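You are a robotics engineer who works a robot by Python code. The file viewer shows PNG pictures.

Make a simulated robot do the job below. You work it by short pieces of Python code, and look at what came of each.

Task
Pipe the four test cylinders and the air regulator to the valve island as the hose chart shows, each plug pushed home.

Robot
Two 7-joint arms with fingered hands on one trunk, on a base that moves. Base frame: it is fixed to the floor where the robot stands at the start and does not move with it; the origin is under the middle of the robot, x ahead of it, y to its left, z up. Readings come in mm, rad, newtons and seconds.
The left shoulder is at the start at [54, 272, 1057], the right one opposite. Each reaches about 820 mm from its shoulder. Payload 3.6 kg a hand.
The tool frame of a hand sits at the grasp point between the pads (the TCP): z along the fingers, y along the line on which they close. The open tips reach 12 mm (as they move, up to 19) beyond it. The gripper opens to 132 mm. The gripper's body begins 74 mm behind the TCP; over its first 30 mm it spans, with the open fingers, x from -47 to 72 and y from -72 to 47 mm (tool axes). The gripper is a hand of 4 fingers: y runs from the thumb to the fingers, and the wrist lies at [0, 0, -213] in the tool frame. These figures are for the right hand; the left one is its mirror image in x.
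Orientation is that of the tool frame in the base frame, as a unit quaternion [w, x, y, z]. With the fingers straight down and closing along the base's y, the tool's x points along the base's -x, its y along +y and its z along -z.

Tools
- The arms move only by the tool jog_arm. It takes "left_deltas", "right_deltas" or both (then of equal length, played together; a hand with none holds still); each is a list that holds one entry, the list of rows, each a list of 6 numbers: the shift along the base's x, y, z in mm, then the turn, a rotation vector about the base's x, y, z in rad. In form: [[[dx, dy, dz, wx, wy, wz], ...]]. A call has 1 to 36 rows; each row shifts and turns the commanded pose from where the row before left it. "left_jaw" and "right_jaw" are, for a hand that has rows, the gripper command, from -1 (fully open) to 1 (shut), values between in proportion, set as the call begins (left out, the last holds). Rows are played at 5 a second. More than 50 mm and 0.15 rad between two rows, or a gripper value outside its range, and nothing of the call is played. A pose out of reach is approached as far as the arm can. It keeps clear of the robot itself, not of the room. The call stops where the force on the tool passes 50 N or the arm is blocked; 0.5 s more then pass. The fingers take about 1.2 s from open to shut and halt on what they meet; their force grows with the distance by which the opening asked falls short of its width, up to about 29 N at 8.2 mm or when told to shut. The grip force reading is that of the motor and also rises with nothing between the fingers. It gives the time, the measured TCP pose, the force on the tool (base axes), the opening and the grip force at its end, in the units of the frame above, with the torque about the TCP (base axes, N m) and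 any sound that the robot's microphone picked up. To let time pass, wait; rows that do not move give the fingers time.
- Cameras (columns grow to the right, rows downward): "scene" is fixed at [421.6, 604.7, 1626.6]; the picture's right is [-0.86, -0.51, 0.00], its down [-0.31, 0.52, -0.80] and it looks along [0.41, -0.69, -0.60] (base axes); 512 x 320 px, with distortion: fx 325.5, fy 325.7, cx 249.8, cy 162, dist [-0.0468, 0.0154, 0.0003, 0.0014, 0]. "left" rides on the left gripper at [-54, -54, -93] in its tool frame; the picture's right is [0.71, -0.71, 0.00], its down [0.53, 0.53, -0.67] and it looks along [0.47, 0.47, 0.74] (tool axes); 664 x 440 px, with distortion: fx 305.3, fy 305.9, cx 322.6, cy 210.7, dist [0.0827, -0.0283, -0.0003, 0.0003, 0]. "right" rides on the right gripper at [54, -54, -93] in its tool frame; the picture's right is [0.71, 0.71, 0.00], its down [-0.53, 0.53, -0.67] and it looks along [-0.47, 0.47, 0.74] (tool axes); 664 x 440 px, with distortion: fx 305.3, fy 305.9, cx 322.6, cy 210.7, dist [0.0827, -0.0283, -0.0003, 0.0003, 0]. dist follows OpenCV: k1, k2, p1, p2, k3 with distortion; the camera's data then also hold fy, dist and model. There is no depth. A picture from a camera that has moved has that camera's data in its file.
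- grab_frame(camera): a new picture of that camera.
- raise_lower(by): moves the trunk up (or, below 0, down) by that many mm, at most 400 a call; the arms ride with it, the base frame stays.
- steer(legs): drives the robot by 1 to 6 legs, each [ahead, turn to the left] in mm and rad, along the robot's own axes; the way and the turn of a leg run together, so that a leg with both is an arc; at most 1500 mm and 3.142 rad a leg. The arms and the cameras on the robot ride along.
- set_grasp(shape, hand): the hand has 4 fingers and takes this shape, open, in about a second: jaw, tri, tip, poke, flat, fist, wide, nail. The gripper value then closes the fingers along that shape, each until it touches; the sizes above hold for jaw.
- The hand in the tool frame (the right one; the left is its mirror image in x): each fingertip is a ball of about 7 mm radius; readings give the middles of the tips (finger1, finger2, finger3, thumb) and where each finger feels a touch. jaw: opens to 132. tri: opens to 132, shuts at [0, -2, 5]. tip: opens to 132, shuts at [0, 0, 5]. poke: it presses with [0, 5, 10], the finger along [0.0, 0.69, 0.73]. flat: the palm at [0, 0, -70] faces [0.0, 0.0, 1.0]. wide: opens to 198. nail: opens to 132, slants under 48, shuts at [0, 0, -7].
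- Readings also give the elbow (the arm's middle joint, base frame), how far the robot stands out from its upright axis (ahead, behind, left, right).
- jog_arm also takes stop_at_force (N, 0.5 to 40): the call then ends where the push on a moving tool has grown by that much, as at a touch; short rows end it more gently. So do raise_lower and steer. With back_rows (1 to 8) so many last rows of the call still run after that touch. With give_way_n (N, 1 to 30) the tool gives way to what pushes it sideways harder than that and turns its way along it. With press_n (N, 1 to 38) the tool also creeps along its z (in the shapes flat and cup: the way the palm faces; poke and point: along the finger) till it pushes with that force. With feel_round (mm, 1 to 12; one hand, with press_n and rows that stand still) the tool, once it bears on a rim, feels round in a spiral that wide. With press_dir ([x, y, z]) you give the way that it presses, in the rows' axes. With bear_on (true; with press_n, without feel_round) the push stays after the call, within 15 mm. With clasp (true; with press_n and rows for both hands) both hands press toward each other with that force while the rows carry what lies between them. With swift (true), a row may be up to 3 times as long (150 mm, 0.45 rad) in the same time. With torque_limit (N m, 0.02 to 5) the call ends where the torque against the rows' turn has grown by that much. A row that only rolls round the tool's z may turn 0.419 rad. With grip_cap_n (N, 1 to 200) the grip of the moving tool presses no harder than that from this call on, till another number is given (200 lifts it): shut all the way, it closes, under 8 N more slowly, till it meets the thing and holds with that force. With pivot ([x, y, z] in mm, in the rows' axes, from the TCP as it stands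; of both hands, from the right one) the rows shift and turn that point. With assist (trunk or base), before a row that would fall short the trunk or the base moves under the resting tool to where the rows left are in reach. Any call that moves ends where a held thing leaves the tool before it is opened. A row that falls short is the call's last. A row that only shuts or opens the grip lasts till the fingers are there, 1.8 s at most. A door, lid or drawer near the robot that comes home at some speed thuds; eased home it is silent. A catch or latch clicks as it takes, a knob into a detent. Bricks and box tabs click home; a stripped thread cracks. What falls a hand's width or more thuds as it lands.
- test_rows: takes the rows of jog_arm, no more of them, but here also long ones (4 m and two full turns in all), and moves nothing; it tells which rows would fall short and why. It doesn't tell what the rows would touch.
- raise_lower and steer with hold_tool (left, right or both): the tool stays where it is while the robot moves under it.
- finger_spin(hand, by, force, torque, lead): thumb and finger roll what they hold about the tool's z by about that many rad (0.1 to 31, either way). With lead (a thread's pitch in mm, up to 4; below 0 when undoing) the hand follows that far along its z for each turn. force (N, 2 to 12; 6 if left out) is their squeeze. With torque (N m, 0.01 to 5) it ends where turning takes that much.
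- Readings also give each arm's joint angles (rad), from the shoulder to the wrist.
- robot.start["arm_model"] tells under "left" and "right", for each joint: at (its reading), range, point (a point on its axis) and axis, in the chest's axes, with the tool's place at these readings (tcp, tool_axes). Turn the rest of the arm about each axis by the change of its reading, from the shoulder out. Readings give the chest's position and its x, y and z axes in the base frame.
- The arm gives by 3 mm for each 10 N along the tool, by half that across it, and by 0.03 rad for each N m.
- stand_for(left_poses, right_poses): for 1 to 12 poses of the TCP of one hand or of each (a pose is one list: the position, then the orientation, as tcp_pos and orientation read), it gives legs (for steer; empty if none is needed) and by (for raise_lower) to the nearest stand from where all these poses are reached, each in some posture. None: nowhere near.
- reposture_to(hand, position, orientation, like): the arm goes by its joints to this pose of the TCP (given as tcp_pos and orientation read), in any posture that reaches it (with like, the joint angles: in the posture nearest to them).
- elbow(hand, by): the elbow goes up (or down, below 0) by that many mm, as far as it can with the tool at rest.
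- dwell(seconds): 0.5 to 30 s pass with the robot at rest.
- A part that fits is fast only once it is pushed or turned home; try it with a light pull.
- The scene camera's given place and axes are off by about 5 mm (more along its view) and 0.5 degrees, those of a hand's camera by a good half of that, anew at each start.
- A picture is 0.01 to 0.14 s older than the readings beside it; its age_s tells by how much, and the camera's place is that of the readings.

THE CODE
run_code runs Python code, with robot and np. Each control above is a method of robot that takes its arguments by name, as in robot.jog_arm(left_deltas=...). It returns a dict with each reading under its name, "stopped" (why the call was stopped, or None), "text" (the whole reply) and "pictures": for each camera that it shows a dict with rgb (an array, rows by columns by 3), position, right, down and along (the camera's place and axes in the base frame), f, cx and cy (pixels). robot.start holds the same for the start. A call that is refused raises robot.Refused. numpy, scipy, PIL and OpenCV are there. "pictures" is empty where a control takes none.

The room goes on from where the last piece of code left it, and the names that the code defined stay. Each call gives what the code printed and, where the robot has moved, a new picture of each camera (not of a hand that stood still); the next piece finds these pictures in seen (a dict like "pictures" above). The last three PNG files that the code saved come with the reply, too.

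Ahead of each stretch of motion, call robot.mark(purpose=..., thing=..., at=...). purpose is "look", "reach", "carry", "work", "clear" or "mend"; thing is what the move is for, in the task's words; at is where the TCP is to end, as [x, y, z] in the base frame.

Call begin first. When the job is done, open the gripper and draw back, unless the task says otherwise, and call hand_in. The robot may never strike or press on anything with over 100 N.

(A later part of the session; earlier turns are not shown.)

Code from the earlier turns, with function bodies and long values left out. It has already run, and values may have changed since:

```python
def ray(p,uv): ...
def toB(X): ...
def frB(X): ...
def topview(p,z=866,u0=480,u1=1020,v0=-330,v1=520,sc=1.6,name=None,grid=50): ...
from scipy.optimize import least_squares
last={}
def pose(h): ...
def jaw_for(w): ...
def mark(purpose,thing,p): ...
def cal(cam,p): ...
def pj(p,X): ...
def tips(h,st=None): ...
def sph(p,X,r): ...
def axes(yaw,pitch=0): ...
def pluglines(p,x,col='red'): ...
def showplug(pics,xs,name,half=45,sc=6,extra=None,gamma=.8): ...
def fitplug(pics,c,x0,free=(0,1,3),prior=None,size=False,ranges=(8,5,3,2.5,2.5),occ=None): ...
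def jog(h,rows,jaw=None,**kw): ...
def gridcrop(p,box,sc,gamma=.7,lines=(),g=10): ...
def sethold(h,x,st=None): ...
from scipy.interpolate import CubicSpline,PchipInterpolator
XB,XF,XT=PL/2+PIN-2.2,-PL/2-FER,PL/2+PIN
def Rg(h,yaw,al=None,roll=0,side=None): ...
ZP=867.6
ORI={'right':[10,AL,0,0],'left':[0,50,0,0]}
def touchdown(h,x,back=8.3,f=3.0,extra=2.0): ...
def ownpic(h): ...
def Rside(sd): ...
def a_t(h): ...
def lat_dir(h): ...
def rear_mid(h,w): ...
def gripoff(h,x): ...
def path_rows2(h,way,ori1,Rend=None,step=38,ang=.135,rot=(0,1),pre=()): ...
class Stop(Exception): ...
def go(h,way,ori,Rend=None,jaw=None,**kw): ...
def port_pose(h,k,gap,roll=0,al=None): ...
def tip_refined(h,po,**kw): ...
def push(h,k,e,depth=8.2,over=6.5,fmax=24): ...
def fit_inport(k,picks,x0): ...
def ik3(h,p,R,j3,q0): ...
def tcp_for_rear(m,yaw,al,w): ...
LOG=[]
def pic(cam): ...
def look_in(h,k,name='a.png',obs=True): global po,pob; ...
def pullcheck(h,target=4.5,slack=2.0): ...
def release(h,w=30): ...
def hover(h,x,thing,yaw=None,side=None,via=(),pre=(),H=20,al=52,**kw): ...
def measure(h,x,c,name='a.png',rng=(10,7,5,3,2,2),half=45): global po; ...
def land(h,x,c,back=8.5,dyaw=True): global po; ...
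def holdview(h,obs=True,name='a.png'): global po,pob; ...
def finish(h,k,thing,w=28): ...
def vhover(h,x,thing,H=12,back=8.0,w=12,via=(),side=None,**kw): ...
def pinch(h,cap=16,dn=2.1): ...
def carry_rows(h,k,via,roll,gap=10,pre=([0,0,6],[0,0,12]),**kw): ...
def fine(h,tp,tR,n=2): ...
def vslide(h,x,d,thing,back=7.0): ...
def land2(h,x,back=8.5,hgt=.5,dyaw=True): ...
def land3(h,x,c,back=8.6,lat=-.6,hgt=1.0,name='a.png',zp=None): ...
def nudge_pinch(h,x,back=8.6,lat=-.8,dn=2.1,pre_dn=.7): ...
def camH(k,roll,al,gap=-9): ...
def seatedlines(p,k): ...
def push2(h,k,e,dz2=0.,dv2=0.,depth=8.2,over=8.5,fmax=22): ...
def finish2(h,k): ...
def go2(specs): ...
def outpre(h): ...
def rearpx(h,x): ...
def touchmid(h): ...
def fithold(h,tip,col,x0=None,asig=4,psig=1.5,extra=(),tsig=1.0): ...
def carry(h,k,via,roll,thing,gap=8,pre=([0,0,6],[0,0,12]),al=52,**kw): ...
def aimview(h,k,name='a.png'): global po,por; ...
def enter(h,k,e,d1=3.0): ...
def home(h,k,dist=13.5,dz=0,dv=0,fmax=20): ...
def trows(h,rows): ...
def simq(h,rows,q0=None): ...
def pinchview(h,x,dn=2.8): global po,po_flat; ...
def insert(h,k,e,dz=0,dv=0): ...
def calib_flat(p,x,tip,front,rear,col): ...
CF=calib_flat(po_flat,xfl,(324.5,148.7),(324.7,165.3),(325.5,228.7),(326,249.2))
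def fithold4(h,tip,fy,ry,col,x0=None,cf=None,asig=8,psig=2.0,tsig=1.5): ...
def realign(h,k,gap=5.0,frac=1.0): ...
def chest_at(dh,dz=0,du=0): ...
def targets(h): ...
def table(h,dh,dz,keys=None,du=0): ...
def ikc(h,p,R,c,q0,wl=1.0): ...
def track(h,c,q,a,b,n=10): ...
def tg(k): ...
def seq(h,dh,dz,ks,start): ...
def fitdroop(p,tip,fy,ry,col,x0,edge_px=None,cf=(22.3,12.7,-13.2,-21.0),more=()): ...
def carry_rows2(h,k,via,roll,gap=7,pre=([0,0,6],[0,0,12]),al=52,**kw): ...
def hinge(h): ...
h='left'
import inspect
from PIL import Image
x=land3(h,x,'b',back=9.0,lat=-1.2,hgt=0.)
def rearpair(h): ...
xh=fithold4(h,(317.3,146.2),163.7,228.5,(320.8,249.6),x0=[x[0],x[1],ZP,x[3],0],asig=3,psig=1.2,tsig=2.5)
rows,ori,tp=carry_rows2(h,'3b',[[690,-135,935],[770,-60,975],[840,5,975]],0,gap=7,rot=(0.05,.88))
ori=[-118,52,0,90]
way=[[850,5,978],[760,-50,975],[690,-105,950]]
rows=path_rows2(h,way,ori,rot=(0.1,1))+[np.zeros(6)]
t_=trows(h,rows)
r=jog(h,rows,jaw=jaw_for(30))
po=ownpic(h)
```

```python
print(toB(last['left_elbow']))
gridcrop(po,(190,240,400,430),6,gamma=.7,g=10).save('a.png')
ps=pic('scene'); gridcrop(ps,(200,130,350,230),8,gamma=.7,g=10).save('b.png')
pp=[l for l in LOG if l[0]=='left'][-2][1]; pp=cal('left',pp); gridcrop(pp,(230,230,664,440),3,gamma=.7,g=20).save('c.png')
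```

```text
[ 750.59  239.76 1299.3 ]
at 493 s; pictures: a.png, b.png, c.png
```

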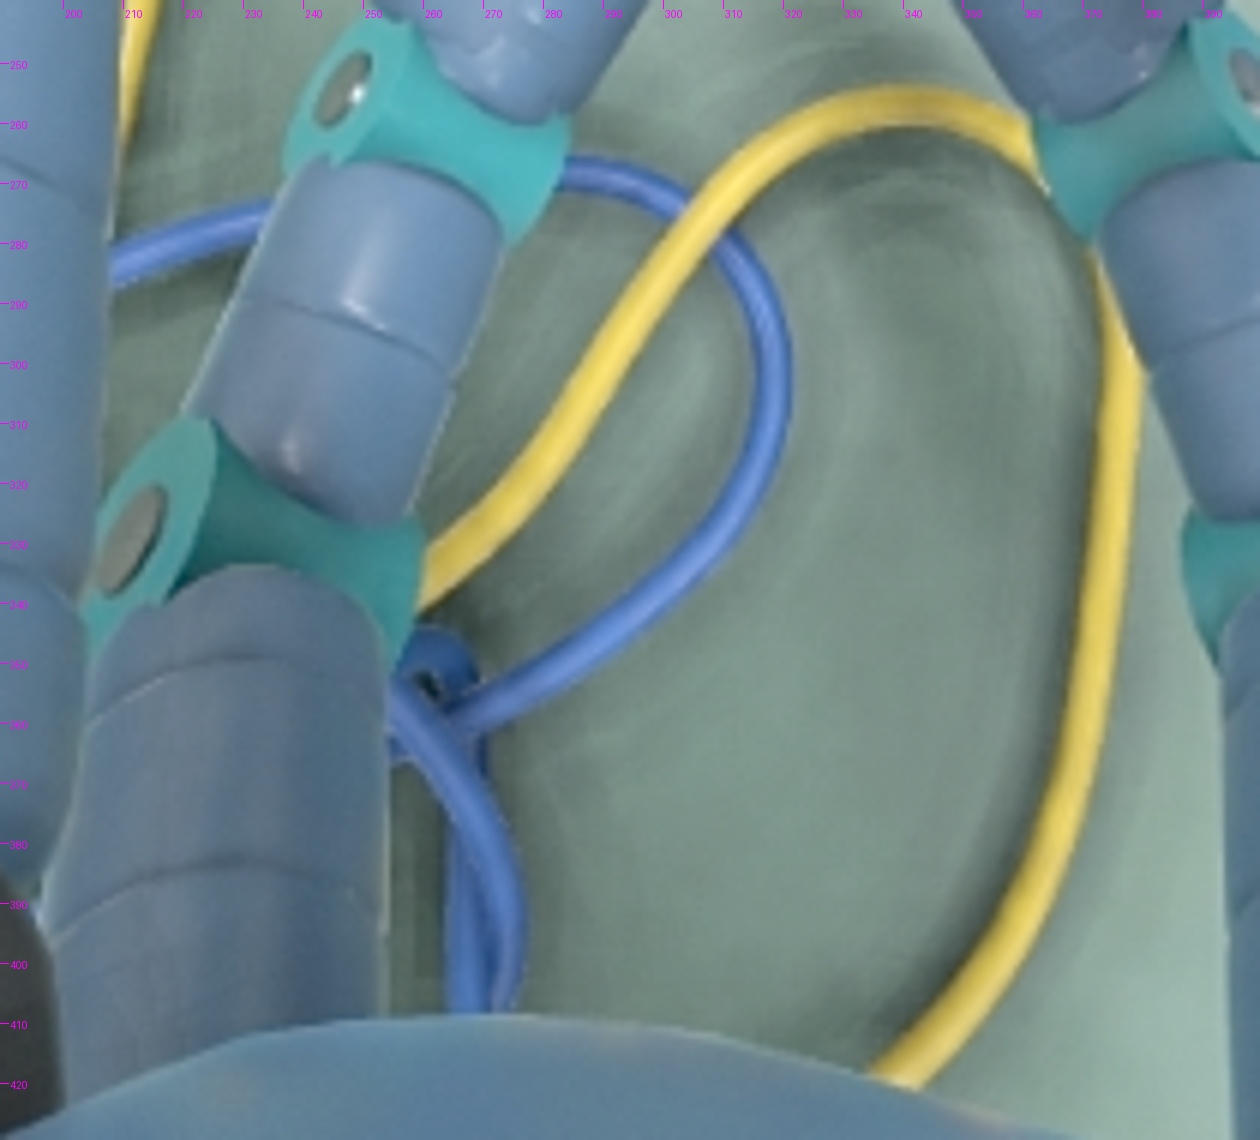

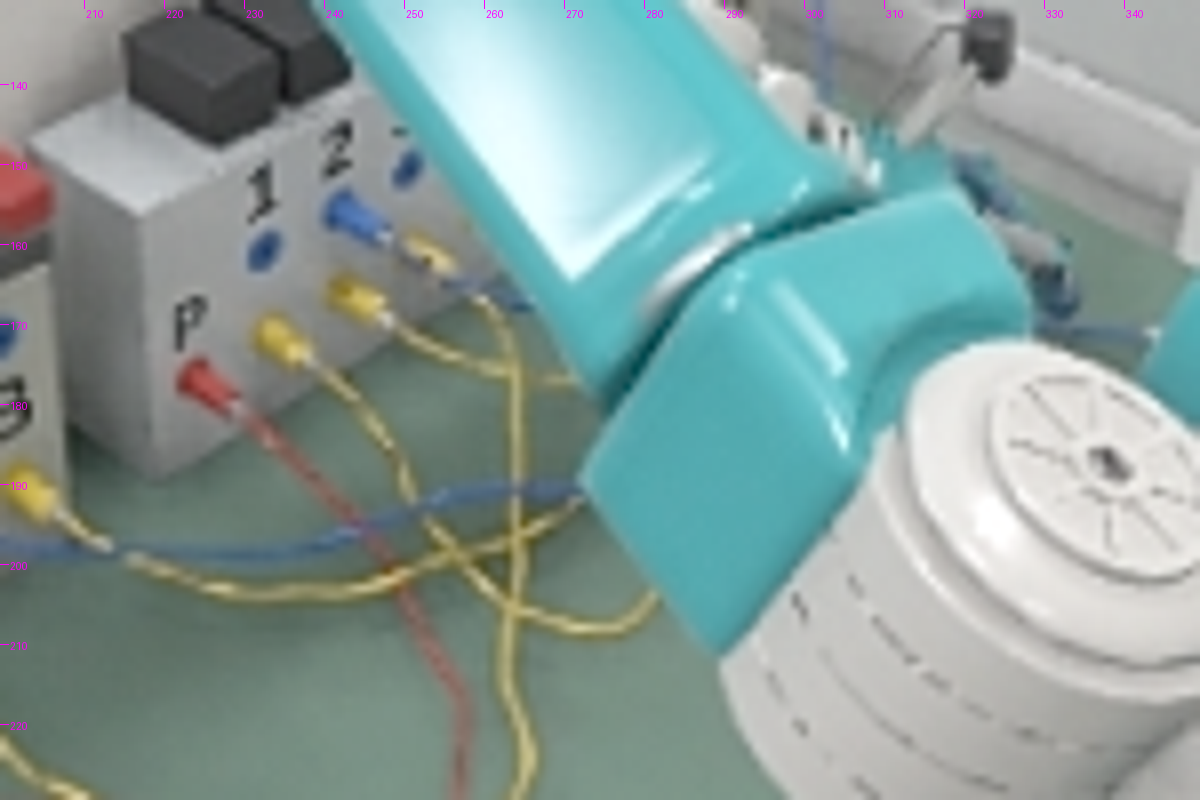

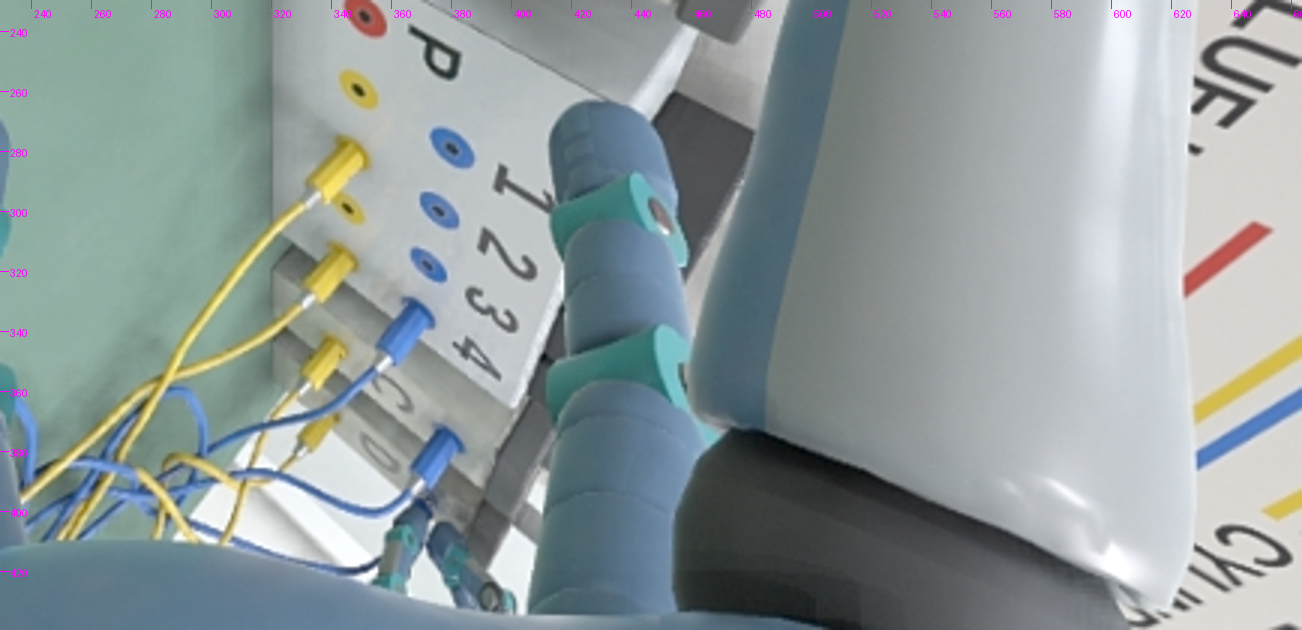

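```python
ori=[-80,52,0,90]; way=[[755,-20,965]]
rows=path_rows2(h,way,ori)+[np.zeros(6)]*2; t_=trows(h,rows); print(len(rows),t_)
assert 'every row' in t_
mark('mend','blue hose plug that slipped',np.array(way[-1],float))
r=jog(h,rows,jaw=jaw_for(70)); ORI[h]=ori; print(toB(last['left_elbow']))
po=ownpic(h); topview(po,z=ZP,u0=640,u1=900,v0=-200,v1=80,sc=4,name='a.png')
```

```text
8 every row is in reach
t 495.2 stopped None
left tcp [754.82 -19.98 963.2 ] F [ 0.54 -0.48 -0.2 ] w 69.9 ff 0.0 q [ 1.21  1.2  -1.5   2.17 -2.52  0.46  0.13]
[ 751.48  415.71 1196.  ]
at 495 s; pictures: scene, left, a.png
```

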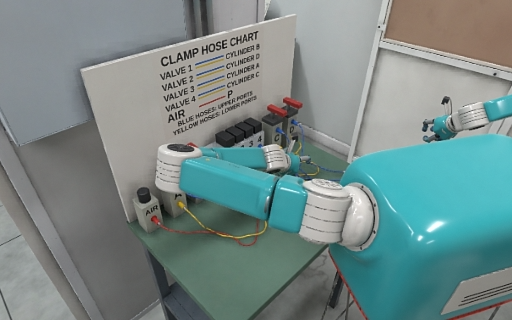

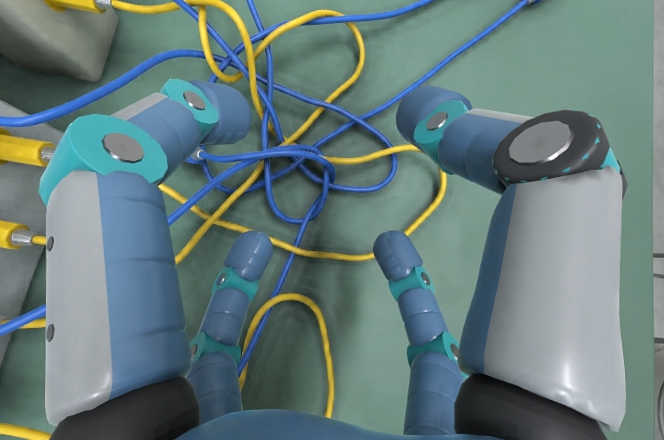

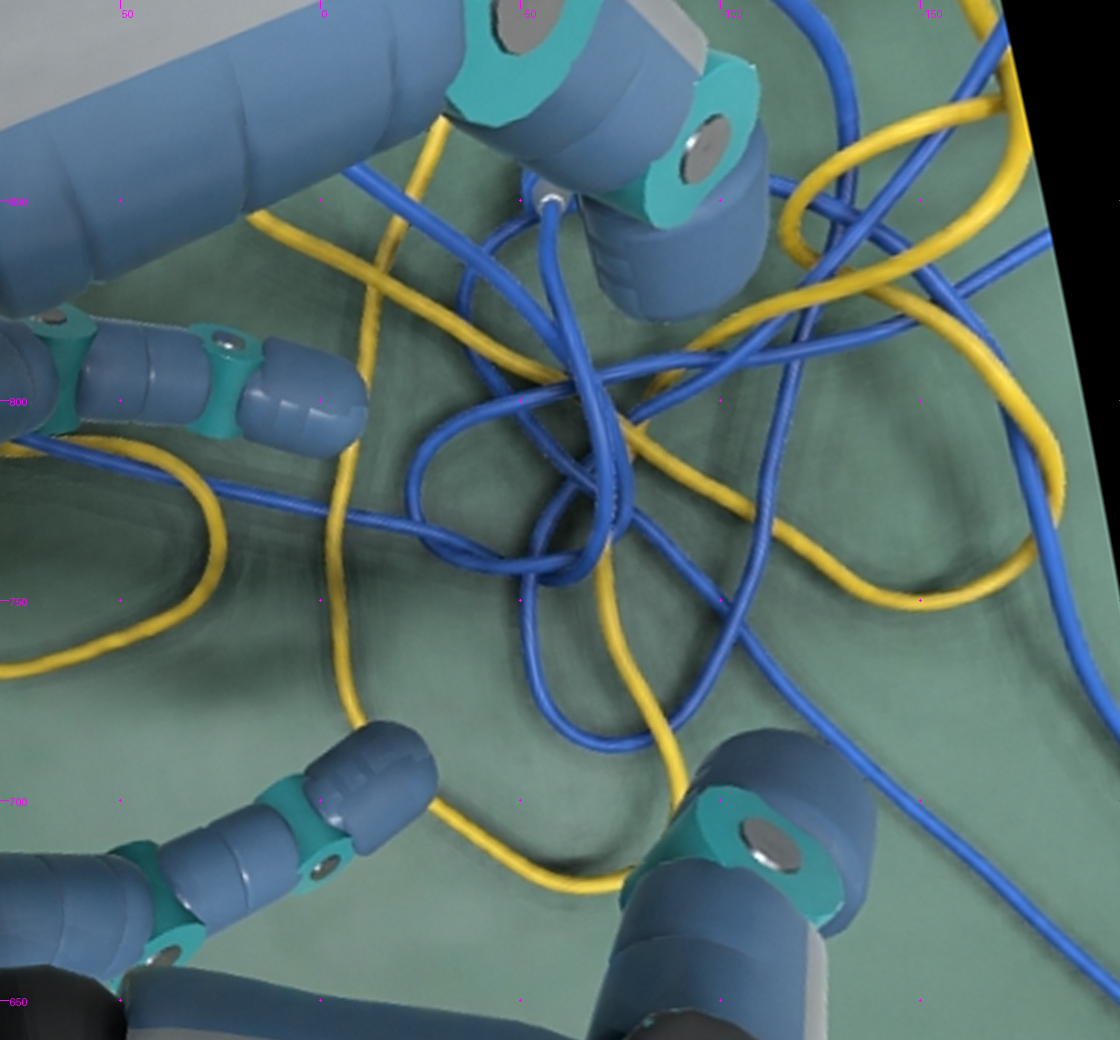

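```python
pA=po
ori=[-15,52,0,90]; way=[[795,-40,962]]
rows=path_rows2(h,way,ori)+[np.zeros(6)]*1; t_=trows(h,rows); print(len(rows),t_)
assert 'every row' in t_
mark('mend','blue hose plug that slipped',np.array(way[-1],float))
r=jog(h,rows,jaw=jaw_for(60)); ORI[h]=ori; print(toB(last['left_elbow']))
po=ownpic(h); gridcrop(po,(220,60,440,280),5,gamma=.8,g=10).save('a.png')
```

```text
11 every row is in reach
t 497.6 stopped None
left tcp [794.71 -38.86 964.8 ] F [ 0.46 -0.19  0.4 ] w 59.2 ff 0.0 q [ 1.2   0.66 -1.34  2.02 -2.75  1.75  1.01]
[ 758.14  268.16 1124.  ]
at 498 s; pictures: scene, left, a.png
```

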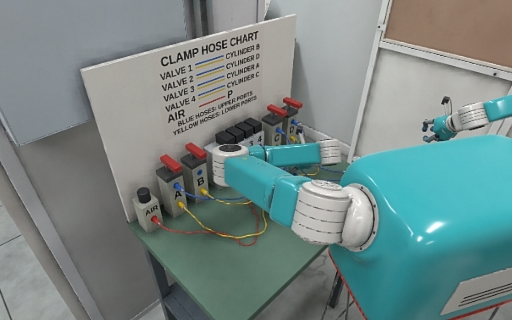

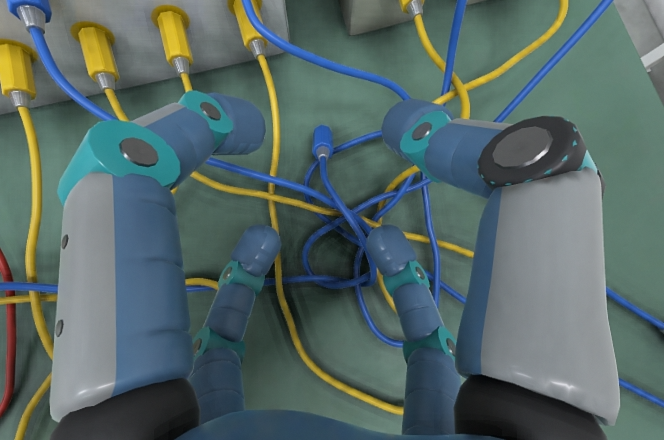

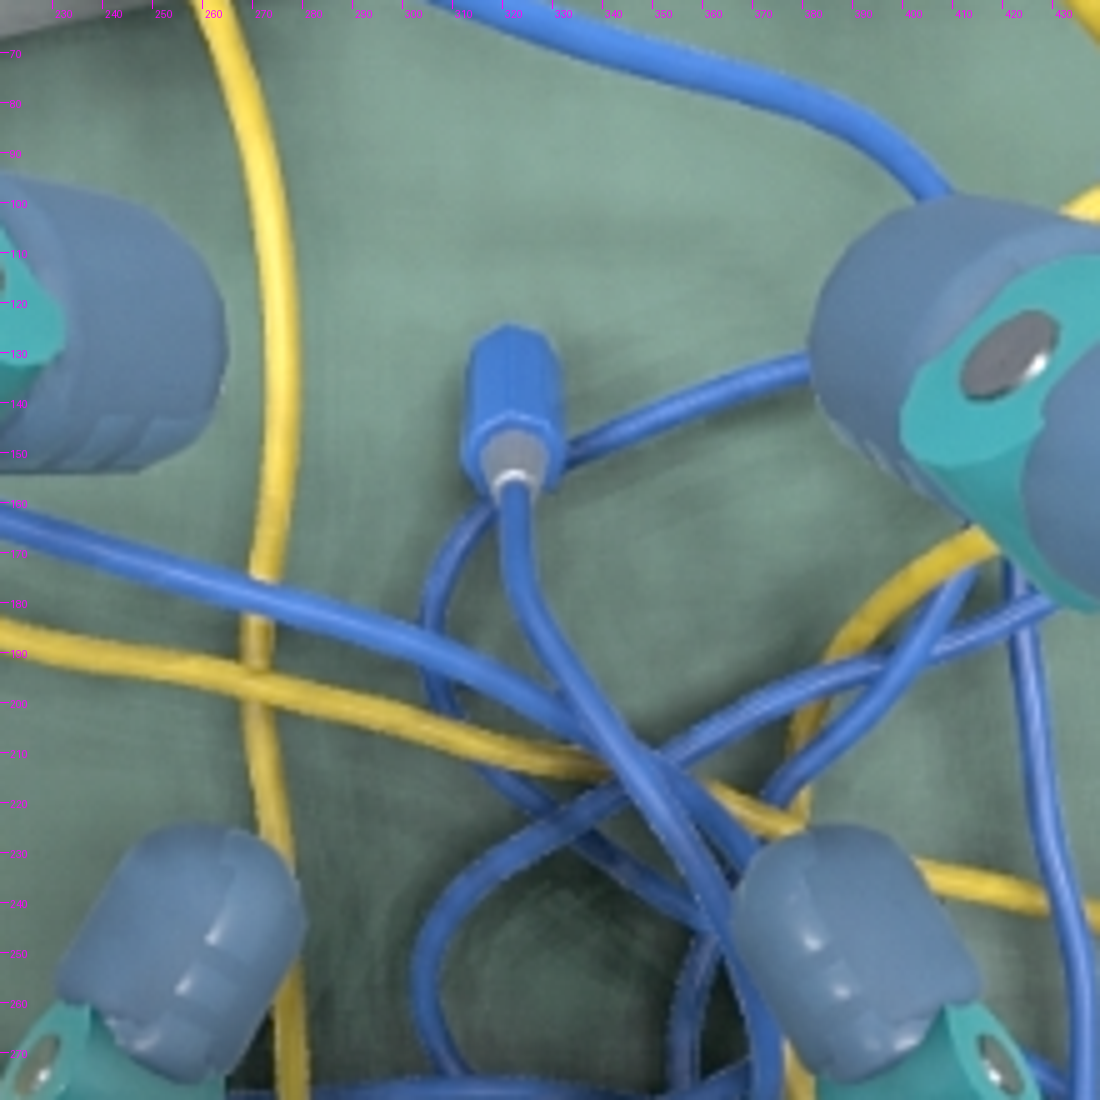

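```python
pB=po
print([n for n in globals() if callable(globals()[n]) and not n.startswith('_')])
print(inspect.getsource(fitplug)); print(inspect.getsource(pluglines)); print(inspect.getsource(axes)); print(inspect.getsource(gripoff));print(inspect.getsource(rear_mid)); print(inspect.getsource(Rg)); print(CF,XT,XF)
gridcrop(pA,(170,125,230,185),14,gamma=.7,g=5).save('a.png'); gridcrop(pB,(295,110,355,170),14,gamma=.7,g=5).save('b.png')
```

```text
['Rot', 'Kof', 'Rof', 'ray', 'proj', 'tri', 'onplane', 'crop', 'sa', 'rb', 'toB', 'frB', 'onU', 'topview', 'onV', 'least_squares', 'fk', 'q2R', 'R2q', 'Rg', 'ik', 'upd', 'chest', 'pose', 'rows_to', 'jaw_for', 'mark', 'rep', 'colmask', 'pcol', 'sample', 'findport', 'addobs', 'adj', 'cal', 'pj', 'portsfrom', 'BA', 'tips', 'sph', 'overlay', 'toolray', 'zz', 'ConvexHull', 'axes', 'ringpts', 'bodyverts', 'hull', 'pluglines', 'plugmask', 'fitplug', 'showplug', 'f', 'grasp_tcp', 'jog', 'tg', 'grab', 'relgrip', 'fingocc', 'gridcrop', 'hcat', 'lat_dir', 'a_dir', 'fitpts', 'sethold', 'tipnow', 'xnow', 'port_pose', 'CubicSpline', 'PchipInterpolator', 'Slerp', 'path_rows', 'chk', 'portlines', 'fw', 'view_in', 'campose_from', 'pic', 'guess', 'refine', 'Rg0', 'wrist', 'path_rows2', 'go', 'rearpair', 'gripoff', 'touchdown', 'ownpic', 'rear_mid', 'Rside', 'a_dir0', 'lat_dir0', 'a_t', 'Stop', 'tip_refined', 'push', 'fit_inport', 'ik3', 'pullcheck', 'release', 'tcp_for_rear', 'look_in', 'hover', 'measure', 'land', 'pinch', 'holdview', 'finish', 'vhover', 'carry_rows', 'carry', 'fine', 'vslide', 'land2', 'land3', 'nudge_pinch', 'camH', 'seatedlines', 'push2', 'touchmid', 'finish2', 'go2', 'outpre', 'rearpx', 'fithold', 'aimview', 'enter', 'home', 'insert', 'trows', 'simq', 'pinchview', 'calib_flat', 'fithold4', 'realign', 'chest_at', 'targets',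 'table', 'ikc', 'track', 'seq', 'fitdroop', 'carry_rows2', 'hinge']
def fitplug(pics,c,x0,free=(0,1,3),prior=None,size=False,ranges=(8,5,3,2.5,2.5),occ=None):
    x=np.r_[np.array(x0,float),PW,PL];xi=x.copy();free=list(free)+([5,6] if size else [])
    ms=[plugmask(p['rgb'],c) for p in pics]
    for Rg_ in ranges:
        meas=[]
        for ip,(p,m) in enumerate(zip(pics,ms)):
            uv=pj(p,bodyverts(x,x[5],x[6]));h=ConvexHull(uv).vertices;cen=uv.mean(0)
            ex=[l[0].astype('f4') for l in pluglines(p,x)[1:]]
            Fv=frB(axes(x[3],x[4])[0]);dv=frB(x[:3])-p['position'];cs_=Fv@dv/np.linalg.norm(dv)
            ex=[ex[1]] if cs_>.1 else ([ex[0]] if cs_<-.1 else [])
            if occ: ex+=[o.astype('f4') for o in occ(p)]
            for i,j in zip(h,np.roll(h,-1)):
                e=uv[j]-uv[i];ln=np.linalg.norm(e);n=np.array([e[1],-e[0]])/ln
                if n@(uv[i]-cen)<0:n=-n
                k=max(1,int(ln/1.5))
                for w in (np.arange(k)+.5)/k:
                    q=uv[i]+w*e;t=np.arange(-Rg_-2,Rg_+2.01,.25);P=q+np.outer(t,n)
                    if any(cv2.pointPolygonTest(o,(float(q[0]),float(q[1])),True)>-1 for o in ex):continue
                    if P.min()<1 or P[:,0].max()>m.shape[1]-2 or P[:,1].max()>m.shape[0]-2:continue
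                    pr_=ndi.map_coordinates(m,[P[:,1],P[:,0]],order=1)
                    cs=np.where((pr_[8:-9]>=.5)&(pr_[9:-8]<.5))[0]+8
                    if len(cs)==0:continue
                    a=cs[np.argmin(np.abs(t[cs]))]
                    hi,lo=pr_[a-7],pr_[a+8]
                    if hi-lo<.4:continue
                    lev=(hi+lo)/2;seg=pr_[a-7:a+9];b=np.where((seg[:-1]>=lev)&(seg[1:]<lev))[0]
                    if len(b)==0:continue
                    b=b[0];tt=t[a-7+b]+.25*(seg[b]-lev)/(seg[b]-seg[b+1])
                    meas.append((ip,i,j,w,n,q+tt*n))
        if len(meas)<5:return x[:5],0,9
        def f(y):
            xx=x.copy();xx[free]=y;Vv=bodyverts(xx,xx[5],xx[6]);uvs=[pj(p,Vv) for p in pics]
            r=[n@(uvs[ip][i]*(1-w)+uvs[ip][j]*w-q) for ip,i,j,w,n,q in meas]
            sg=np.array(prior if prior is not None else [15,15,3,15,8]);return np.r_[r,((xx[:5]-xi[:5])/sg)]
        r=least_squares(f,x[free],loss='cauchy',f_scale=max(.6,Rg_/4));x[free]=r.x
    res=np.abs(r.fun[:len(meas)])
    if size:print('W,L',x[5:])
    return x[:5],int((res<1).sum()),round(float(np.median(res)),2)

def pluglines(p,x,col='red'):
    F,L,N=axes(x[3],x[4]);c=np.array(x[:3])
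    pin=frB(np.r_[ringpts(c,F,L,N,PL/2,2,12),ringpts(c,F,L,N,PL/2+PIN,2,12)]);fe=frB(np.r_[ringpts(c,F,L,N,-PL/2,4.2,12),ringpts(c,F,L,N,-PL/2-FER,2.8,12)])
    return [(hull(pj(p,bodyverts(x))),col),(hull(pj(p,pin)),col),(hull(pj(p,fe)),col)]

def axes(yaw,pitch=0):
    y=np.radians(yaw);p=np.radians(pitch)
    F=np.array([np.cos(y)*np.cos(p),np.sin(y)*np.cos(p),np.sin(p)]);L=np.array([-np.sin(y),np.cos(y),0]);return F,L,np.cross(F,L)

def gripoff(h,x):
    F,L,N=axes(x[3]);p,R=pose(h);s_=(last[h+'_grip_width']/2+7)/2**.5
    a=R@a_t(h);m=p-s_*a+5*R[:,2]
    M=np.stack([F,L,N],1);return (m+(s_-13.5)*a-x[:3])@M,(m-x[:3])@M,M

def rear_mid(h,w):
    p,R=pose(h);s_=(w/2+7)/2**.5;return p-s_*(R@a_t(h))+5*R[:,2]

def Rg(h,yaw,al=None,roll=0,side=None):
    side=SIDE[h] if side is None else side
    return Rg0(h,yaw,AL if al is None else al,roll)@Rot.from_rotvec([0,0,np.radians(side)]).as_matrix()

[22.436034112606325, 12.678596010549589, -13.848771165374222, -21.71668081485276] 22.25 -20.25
at 498 s; pictures: a.png, b.png
```

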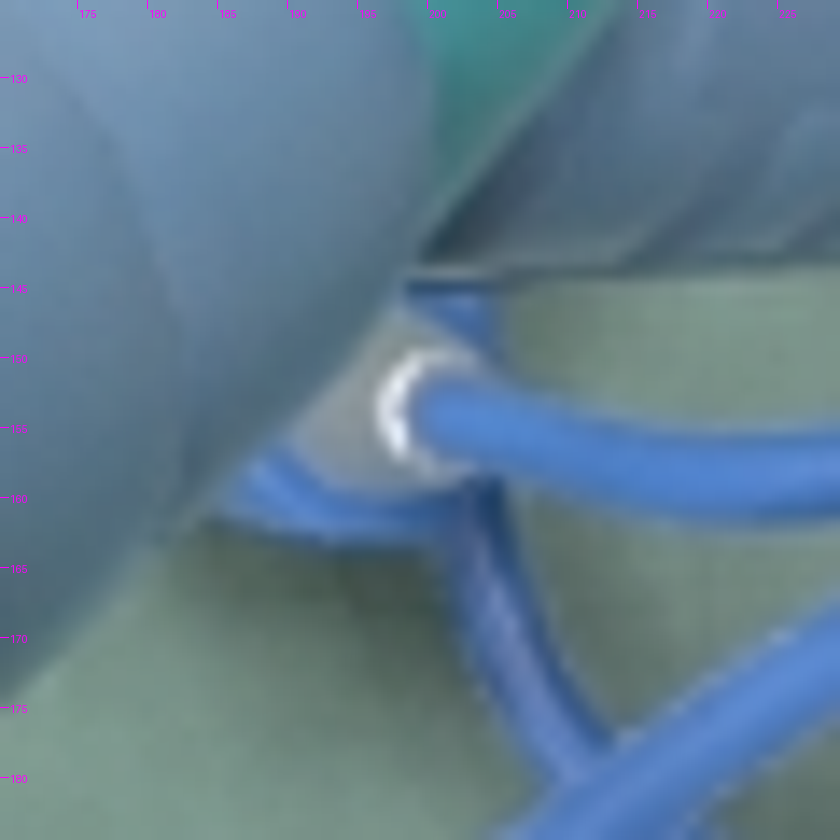

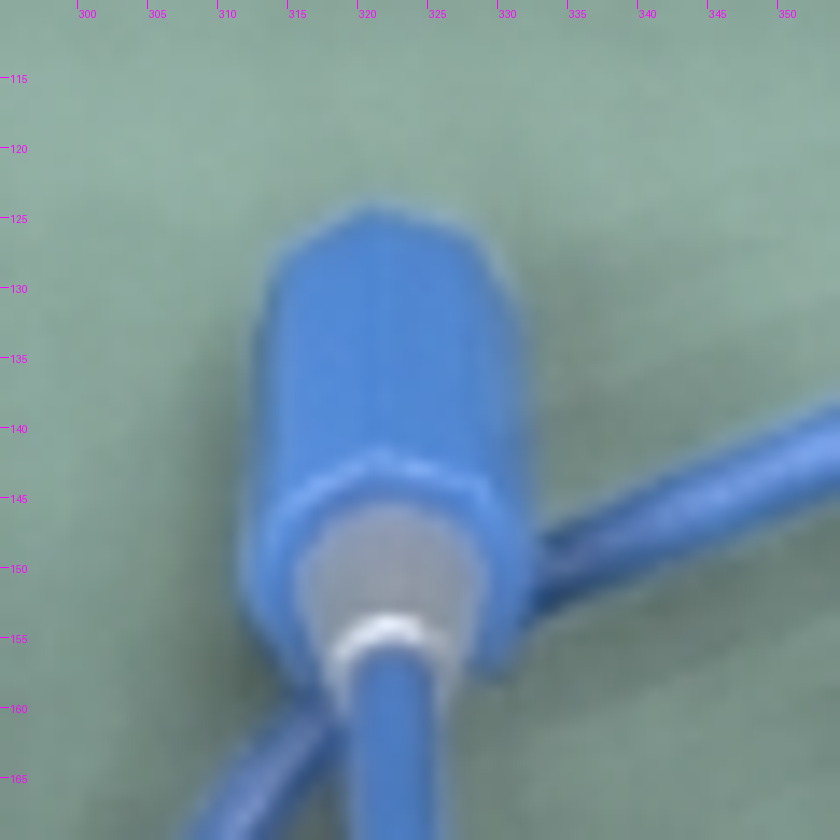

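```python
def ff(x):
    F,L,N=axes(x[3],x[4]);P=lambda p,a,u=0:pj(p,frB(x[:3]+a*F+u*N))
    return np.r_[P(pA,-21)-(200.8,154),P(pB,-21)-(322.6,157.6),P(pB,-13.5)-(322.2,151.6),P(pB,12.7,6.7)-(321.3,124.3),(P(pA,-13.5)-(195.7,153))*.5,((x[:3]+21*F)[2]-863)/2]
r_=least_squares(ff,[855,-57,880,-10,-45]);xt=r_.x;print(xt,r_.fun)
showplug([pA,pB],[xt],'a.png',half=40)
def T2(a,b):
    def g(X):return np.r_[pj(pA,frB(X))-a,pj(pB,frB(X))-b]
    r=least_squares(g,[800,-50,880]);return r.x,np.abs(r.fun).max()
print('cross own hose/2b', T2((268,154),(336,203)))
```

```text
[852.52 -53.98 878.01 -13.23 -40.82] [ 0.13  0.61  0.32 -0.51  0.36 -0.25 -0.03  0.26  0.04  0.44  0.64]
cross own hose/2b (array([799.72, -52.46, 900.39]), np.float64(9.527455421001093))
at 498 s; pictures: a.png
```

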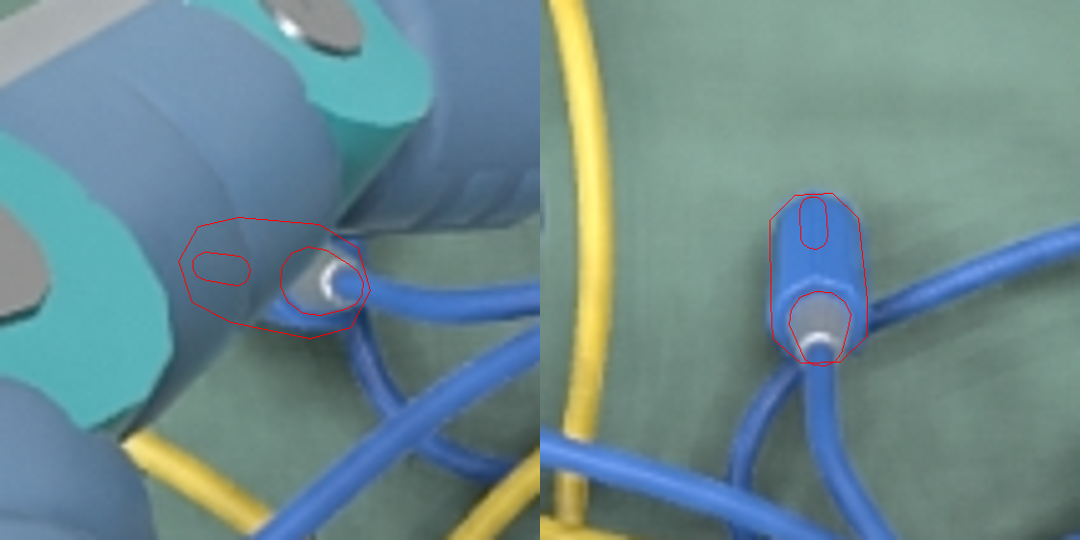

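```python
def curve3(ptsB,ptsA):
    A=np.array(ptsA,float);s=np.r_[0,np.cumsum(np.linalg.norm(np.diff(A,axis=0),axis=1))];cs=PchipInterpolator(s,A);S=cs(np.linspace(0,s[-1],300))
    for b in ptsB:
        o,d=ray(pB,b);best=None
        for z in np.arange(861,965,.5):
            X=o+d*(z-o[2])/d[2];e=np.linalg.norm(S-pj(pA,X),axis=1).min()
            if best is None or e<best[0]:best=(e,toB(X))
        print(b,np.round(best[1],0),round(best[0],1))
Image.fromarray(pA['rgb']).resize((1328,880),Image.LANCZOS).save('a.png');Image.fromarray(pB['rgb']).resize((1328,880),Image.LANCZOS).save('b.png')
print('4b');curve3([(255,22),(285,46),(330,65),(370,77),(395,86),(406,97)],[(0,121),(45,115),(100,92),(140,68),(175,54),(210,56),(245,68),(270,84)])
print('2b');curve3([(215,162),(260,176),(300,187),(330,201),(360,220)],[(0,330),(45,310),(170,220),(205,192),(240,167),(275,153),(310,152),(330,168)])
print('own');curve3([(323,165),(326,182),(336,201),(350,220),(365,245),(373,275)],[(202,154),(222,158),(250,156),(280,153),(305,155),(324,166),(326,190),(312,215)])
print('4y');curve3([(262,62),(272,90),(276,130),(272,175),(272,210)],[(55,160),(100,165),(162,187),(205,214),(250,232),(300,252),(370,258)])
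```

```text
4b
(255, 22) [880. -31. 956.] 0.3
(285, 46) [874. -42. 947.] 0.2
(330, 65) [868. -62. 934.] 0.1
(370, 77) [865. -85. 920.] 0.4
(395, 86) [ 863. -102.  906.] 0.3
(406, 97) [ 859. -110.  898.] 0.3
2b
(215, 162) [836.   6. 928.] 0.1
(260, 176) [826. -12. 918.] 0.2
(300, 187) [818. -31. 905.] 0.4
(330, 201) [807. -46. 900.] 0.3
(360, 220) [793. -63. 884.] 0.3
own
(323, 165) [830. -48. 898.] 0.1
(326, 182) [817. -47. 906.] 0.1
(336, 201) [804. -49. 910.] 0.2
(350, 220) [792. -54. 906.] 0.1
(365, 245) [777. -59. 900.] 0.1
(373, 275) [759. -60. 888.] 4.4
4y
(262, 62) [899. -29. 906.] 0.4
(272, 90) [882. -30. 903.] 0.5
(276, 130) [857. -26. 902.] 0.4
(272, 175) [831. -17. 900.] 0.2
(272, 210) [812. -11. 892.] 0.3
at 498 s; pictures: a.png, b.png
```

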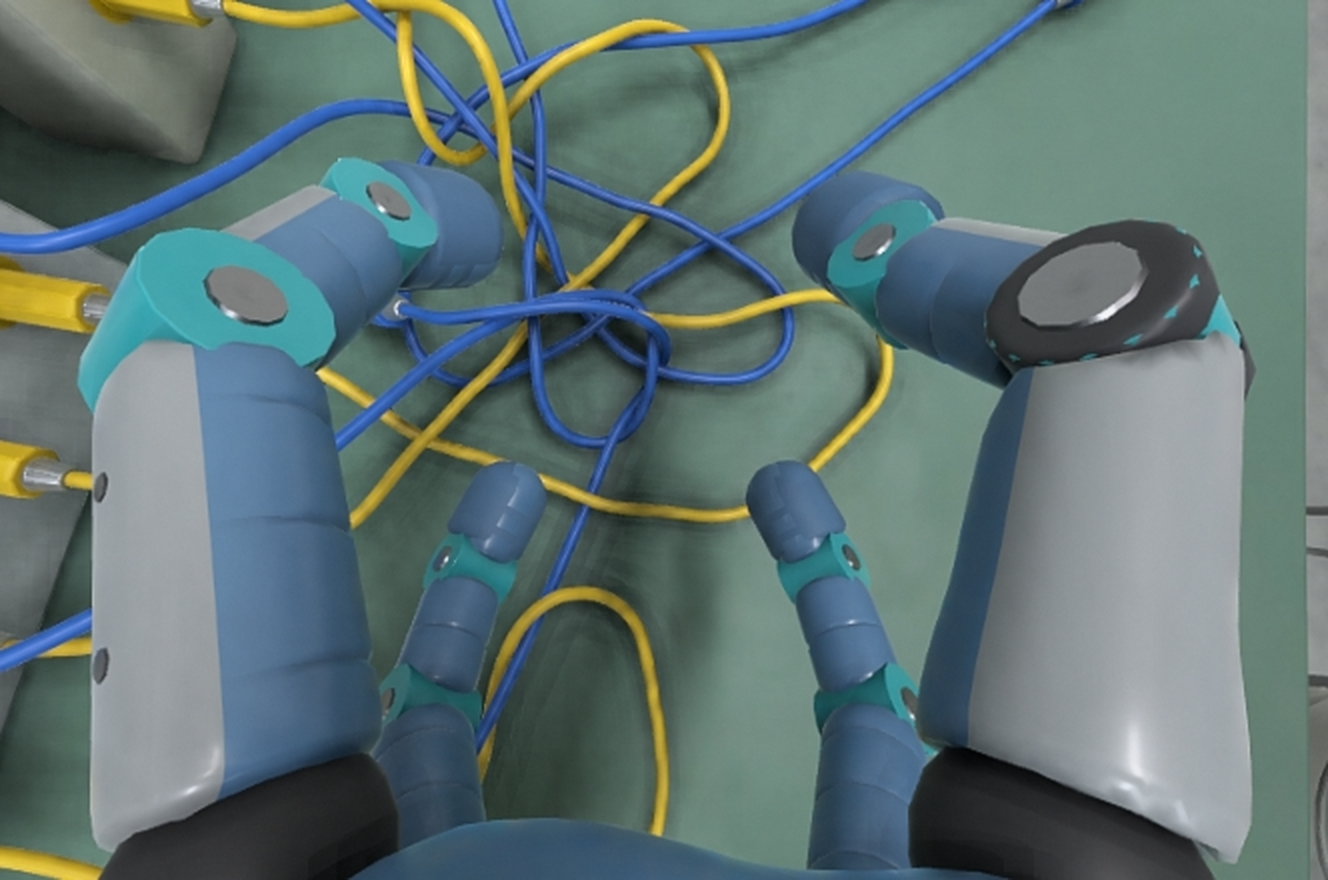

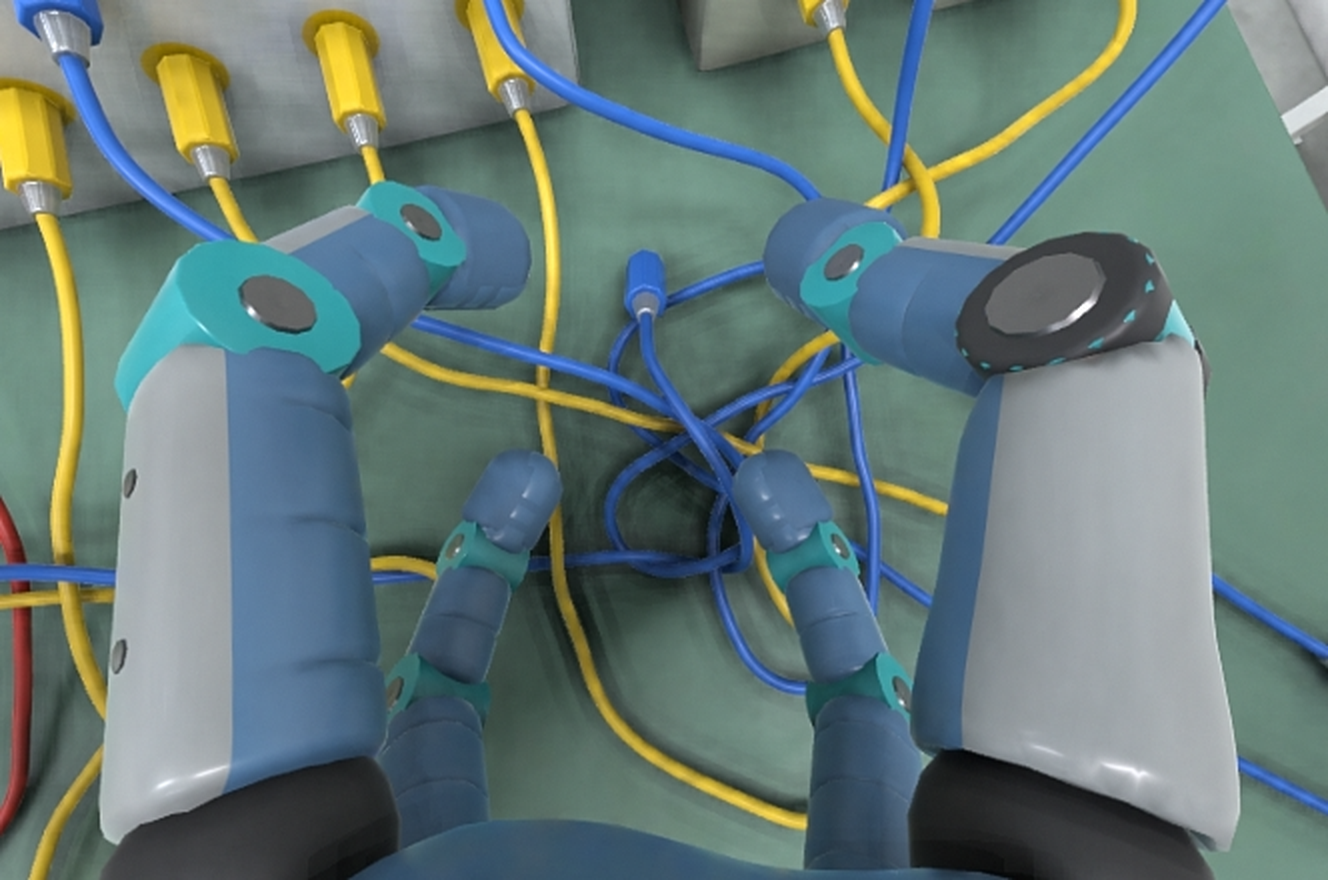

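```python
def tilt_tcp(xt,al,back=8.):
    F,L,N=axes(xt[3],xt[4]);R=Rg(h,xt[3],al,0,90);return xt[:3]-back*F+11.3*(R@a_t(h))-5.7*R[:,2]+1.2*L,R
g,Rt=tilt_tcp(xt,57);print(g,g-42*Rt[:,2])
ori=[xt[3],57,0,90];rows=path_rows2(h,[g-42*Rt[:,2]],ori,step=20)+[np.zeros(6)];t_=trows(h,rows);print(len(rows),t_);assert 'every row' in t_
mark('mend','blue hose plug that slipped',g)
jog(h,rows,jaw=jaw_for(27));ORI[h]=ori
po=ownpic(h);pC=po;showplug([po],[xt],'a.png',half=40,extra=lambda p:[(sph(p,X,7),'white') for X in tips(h)])
c=pj(po,frB(xt[:3])).astype(int);gridcrop(po,(c[0]-35,c[1]-35,c[0]+35,c[1]+45),12,gamma=.7,g=5).save('b.png')
```

```text
[848.23 -51.74 895.82] [813.95 -43.68 918.7 ]
5 every row is in reach
t 499.0 stopped None
left tcp [814.6  -44.75 915.9 ] F [-0.66  0.14  0.3 ] w 28.6 ff 0.0 q [ 1.28  0.6  -1.6   1.88 -2.82  1.65  1.23]
at 499 s; pictures: scene, left, a.png, b.png
```

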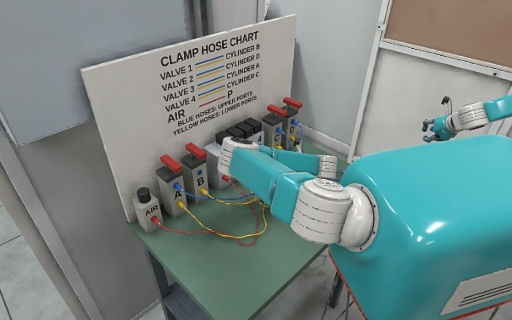

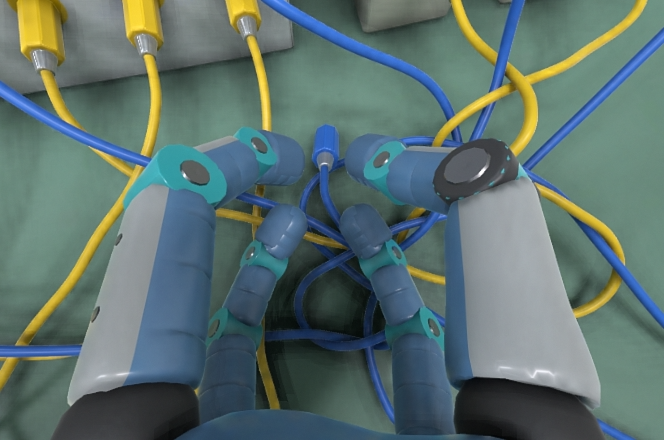

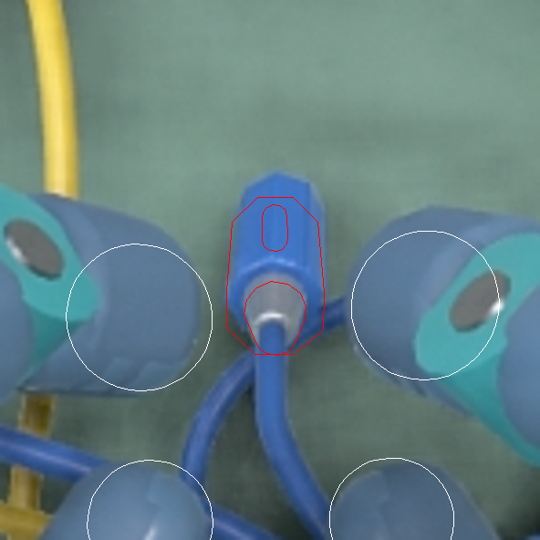

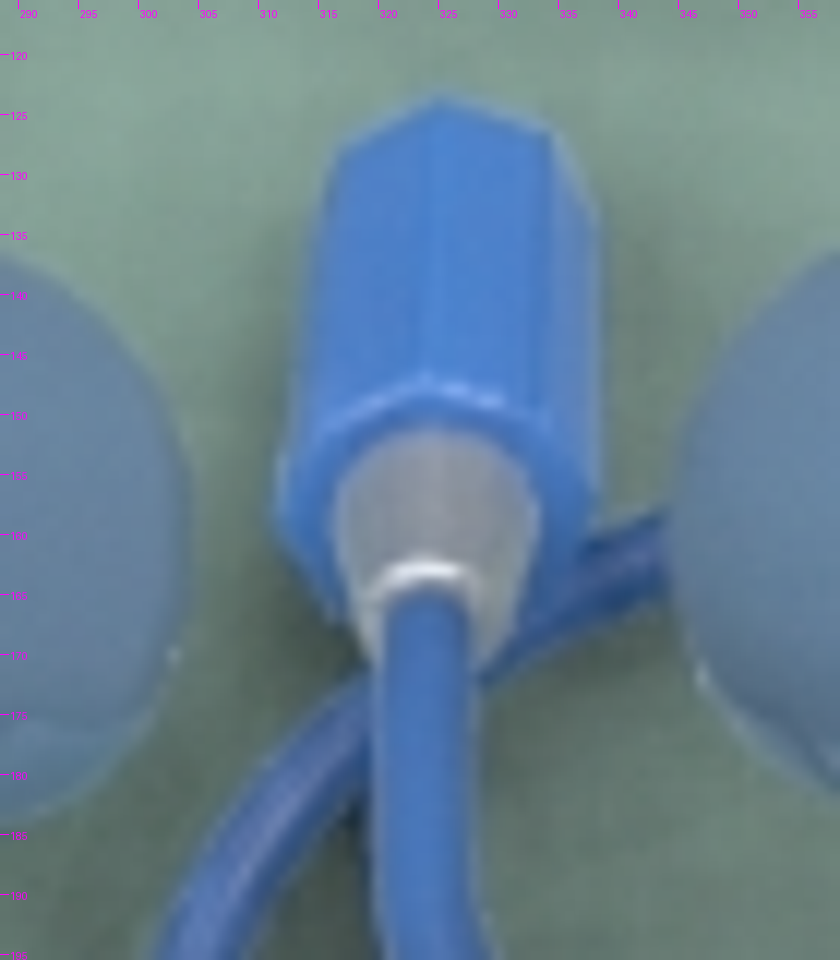

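```python
g,Rt=tilt_tcp(xt,32);hv=g-38*Rt[:,2];print(g,hv, hv-93*Rt[:,2]+100*Rt@a_t(h), g-80*Rt[:,2]+100*Rt@a_t(h))
ori=[xt[3],32,0,90];rows=path_rows2(h,[[821,-45,926],hv],ori,step=20)+[np.zeros(6)];t_=trows(h,rows);print(len(rows),t_);assert 'every row' in t_
mark('mend','blue hose plug that slipped',g)
jog(h,rows);ORI[h]=ori
po=ownpic(h);pD=po;showplug([po],[xt],'a.png',half=40,extra=lambda p:[(sph(p,X,7),'white') for X in tips(h)])
c=pj(po,frB(xt[:3])).astype(int);gridcrop(po,(c[0]-35,c[1]-35,c[0]+35,c[1]+45),12,gamma=.7,g=5).save('b.png')
```

```text
[853.29 -52.93 894.06] [833.68 -48.32 926.29] [ 868.26  -56.45 1058.15] [ 894.57  -62.64 1014.9 ]
6 every row is in reach
t 500.8 stopped None
left tcp [833.42 -46.67 927.8 ] F [-0.2   0.36  0.4 ] w 28.2 ff 0.1 q [ 1.38  0.7  -1.46  1.72 -2.25  1.38  0.93]
at 501 s; pictures: scene, left, a.png, b.png
```

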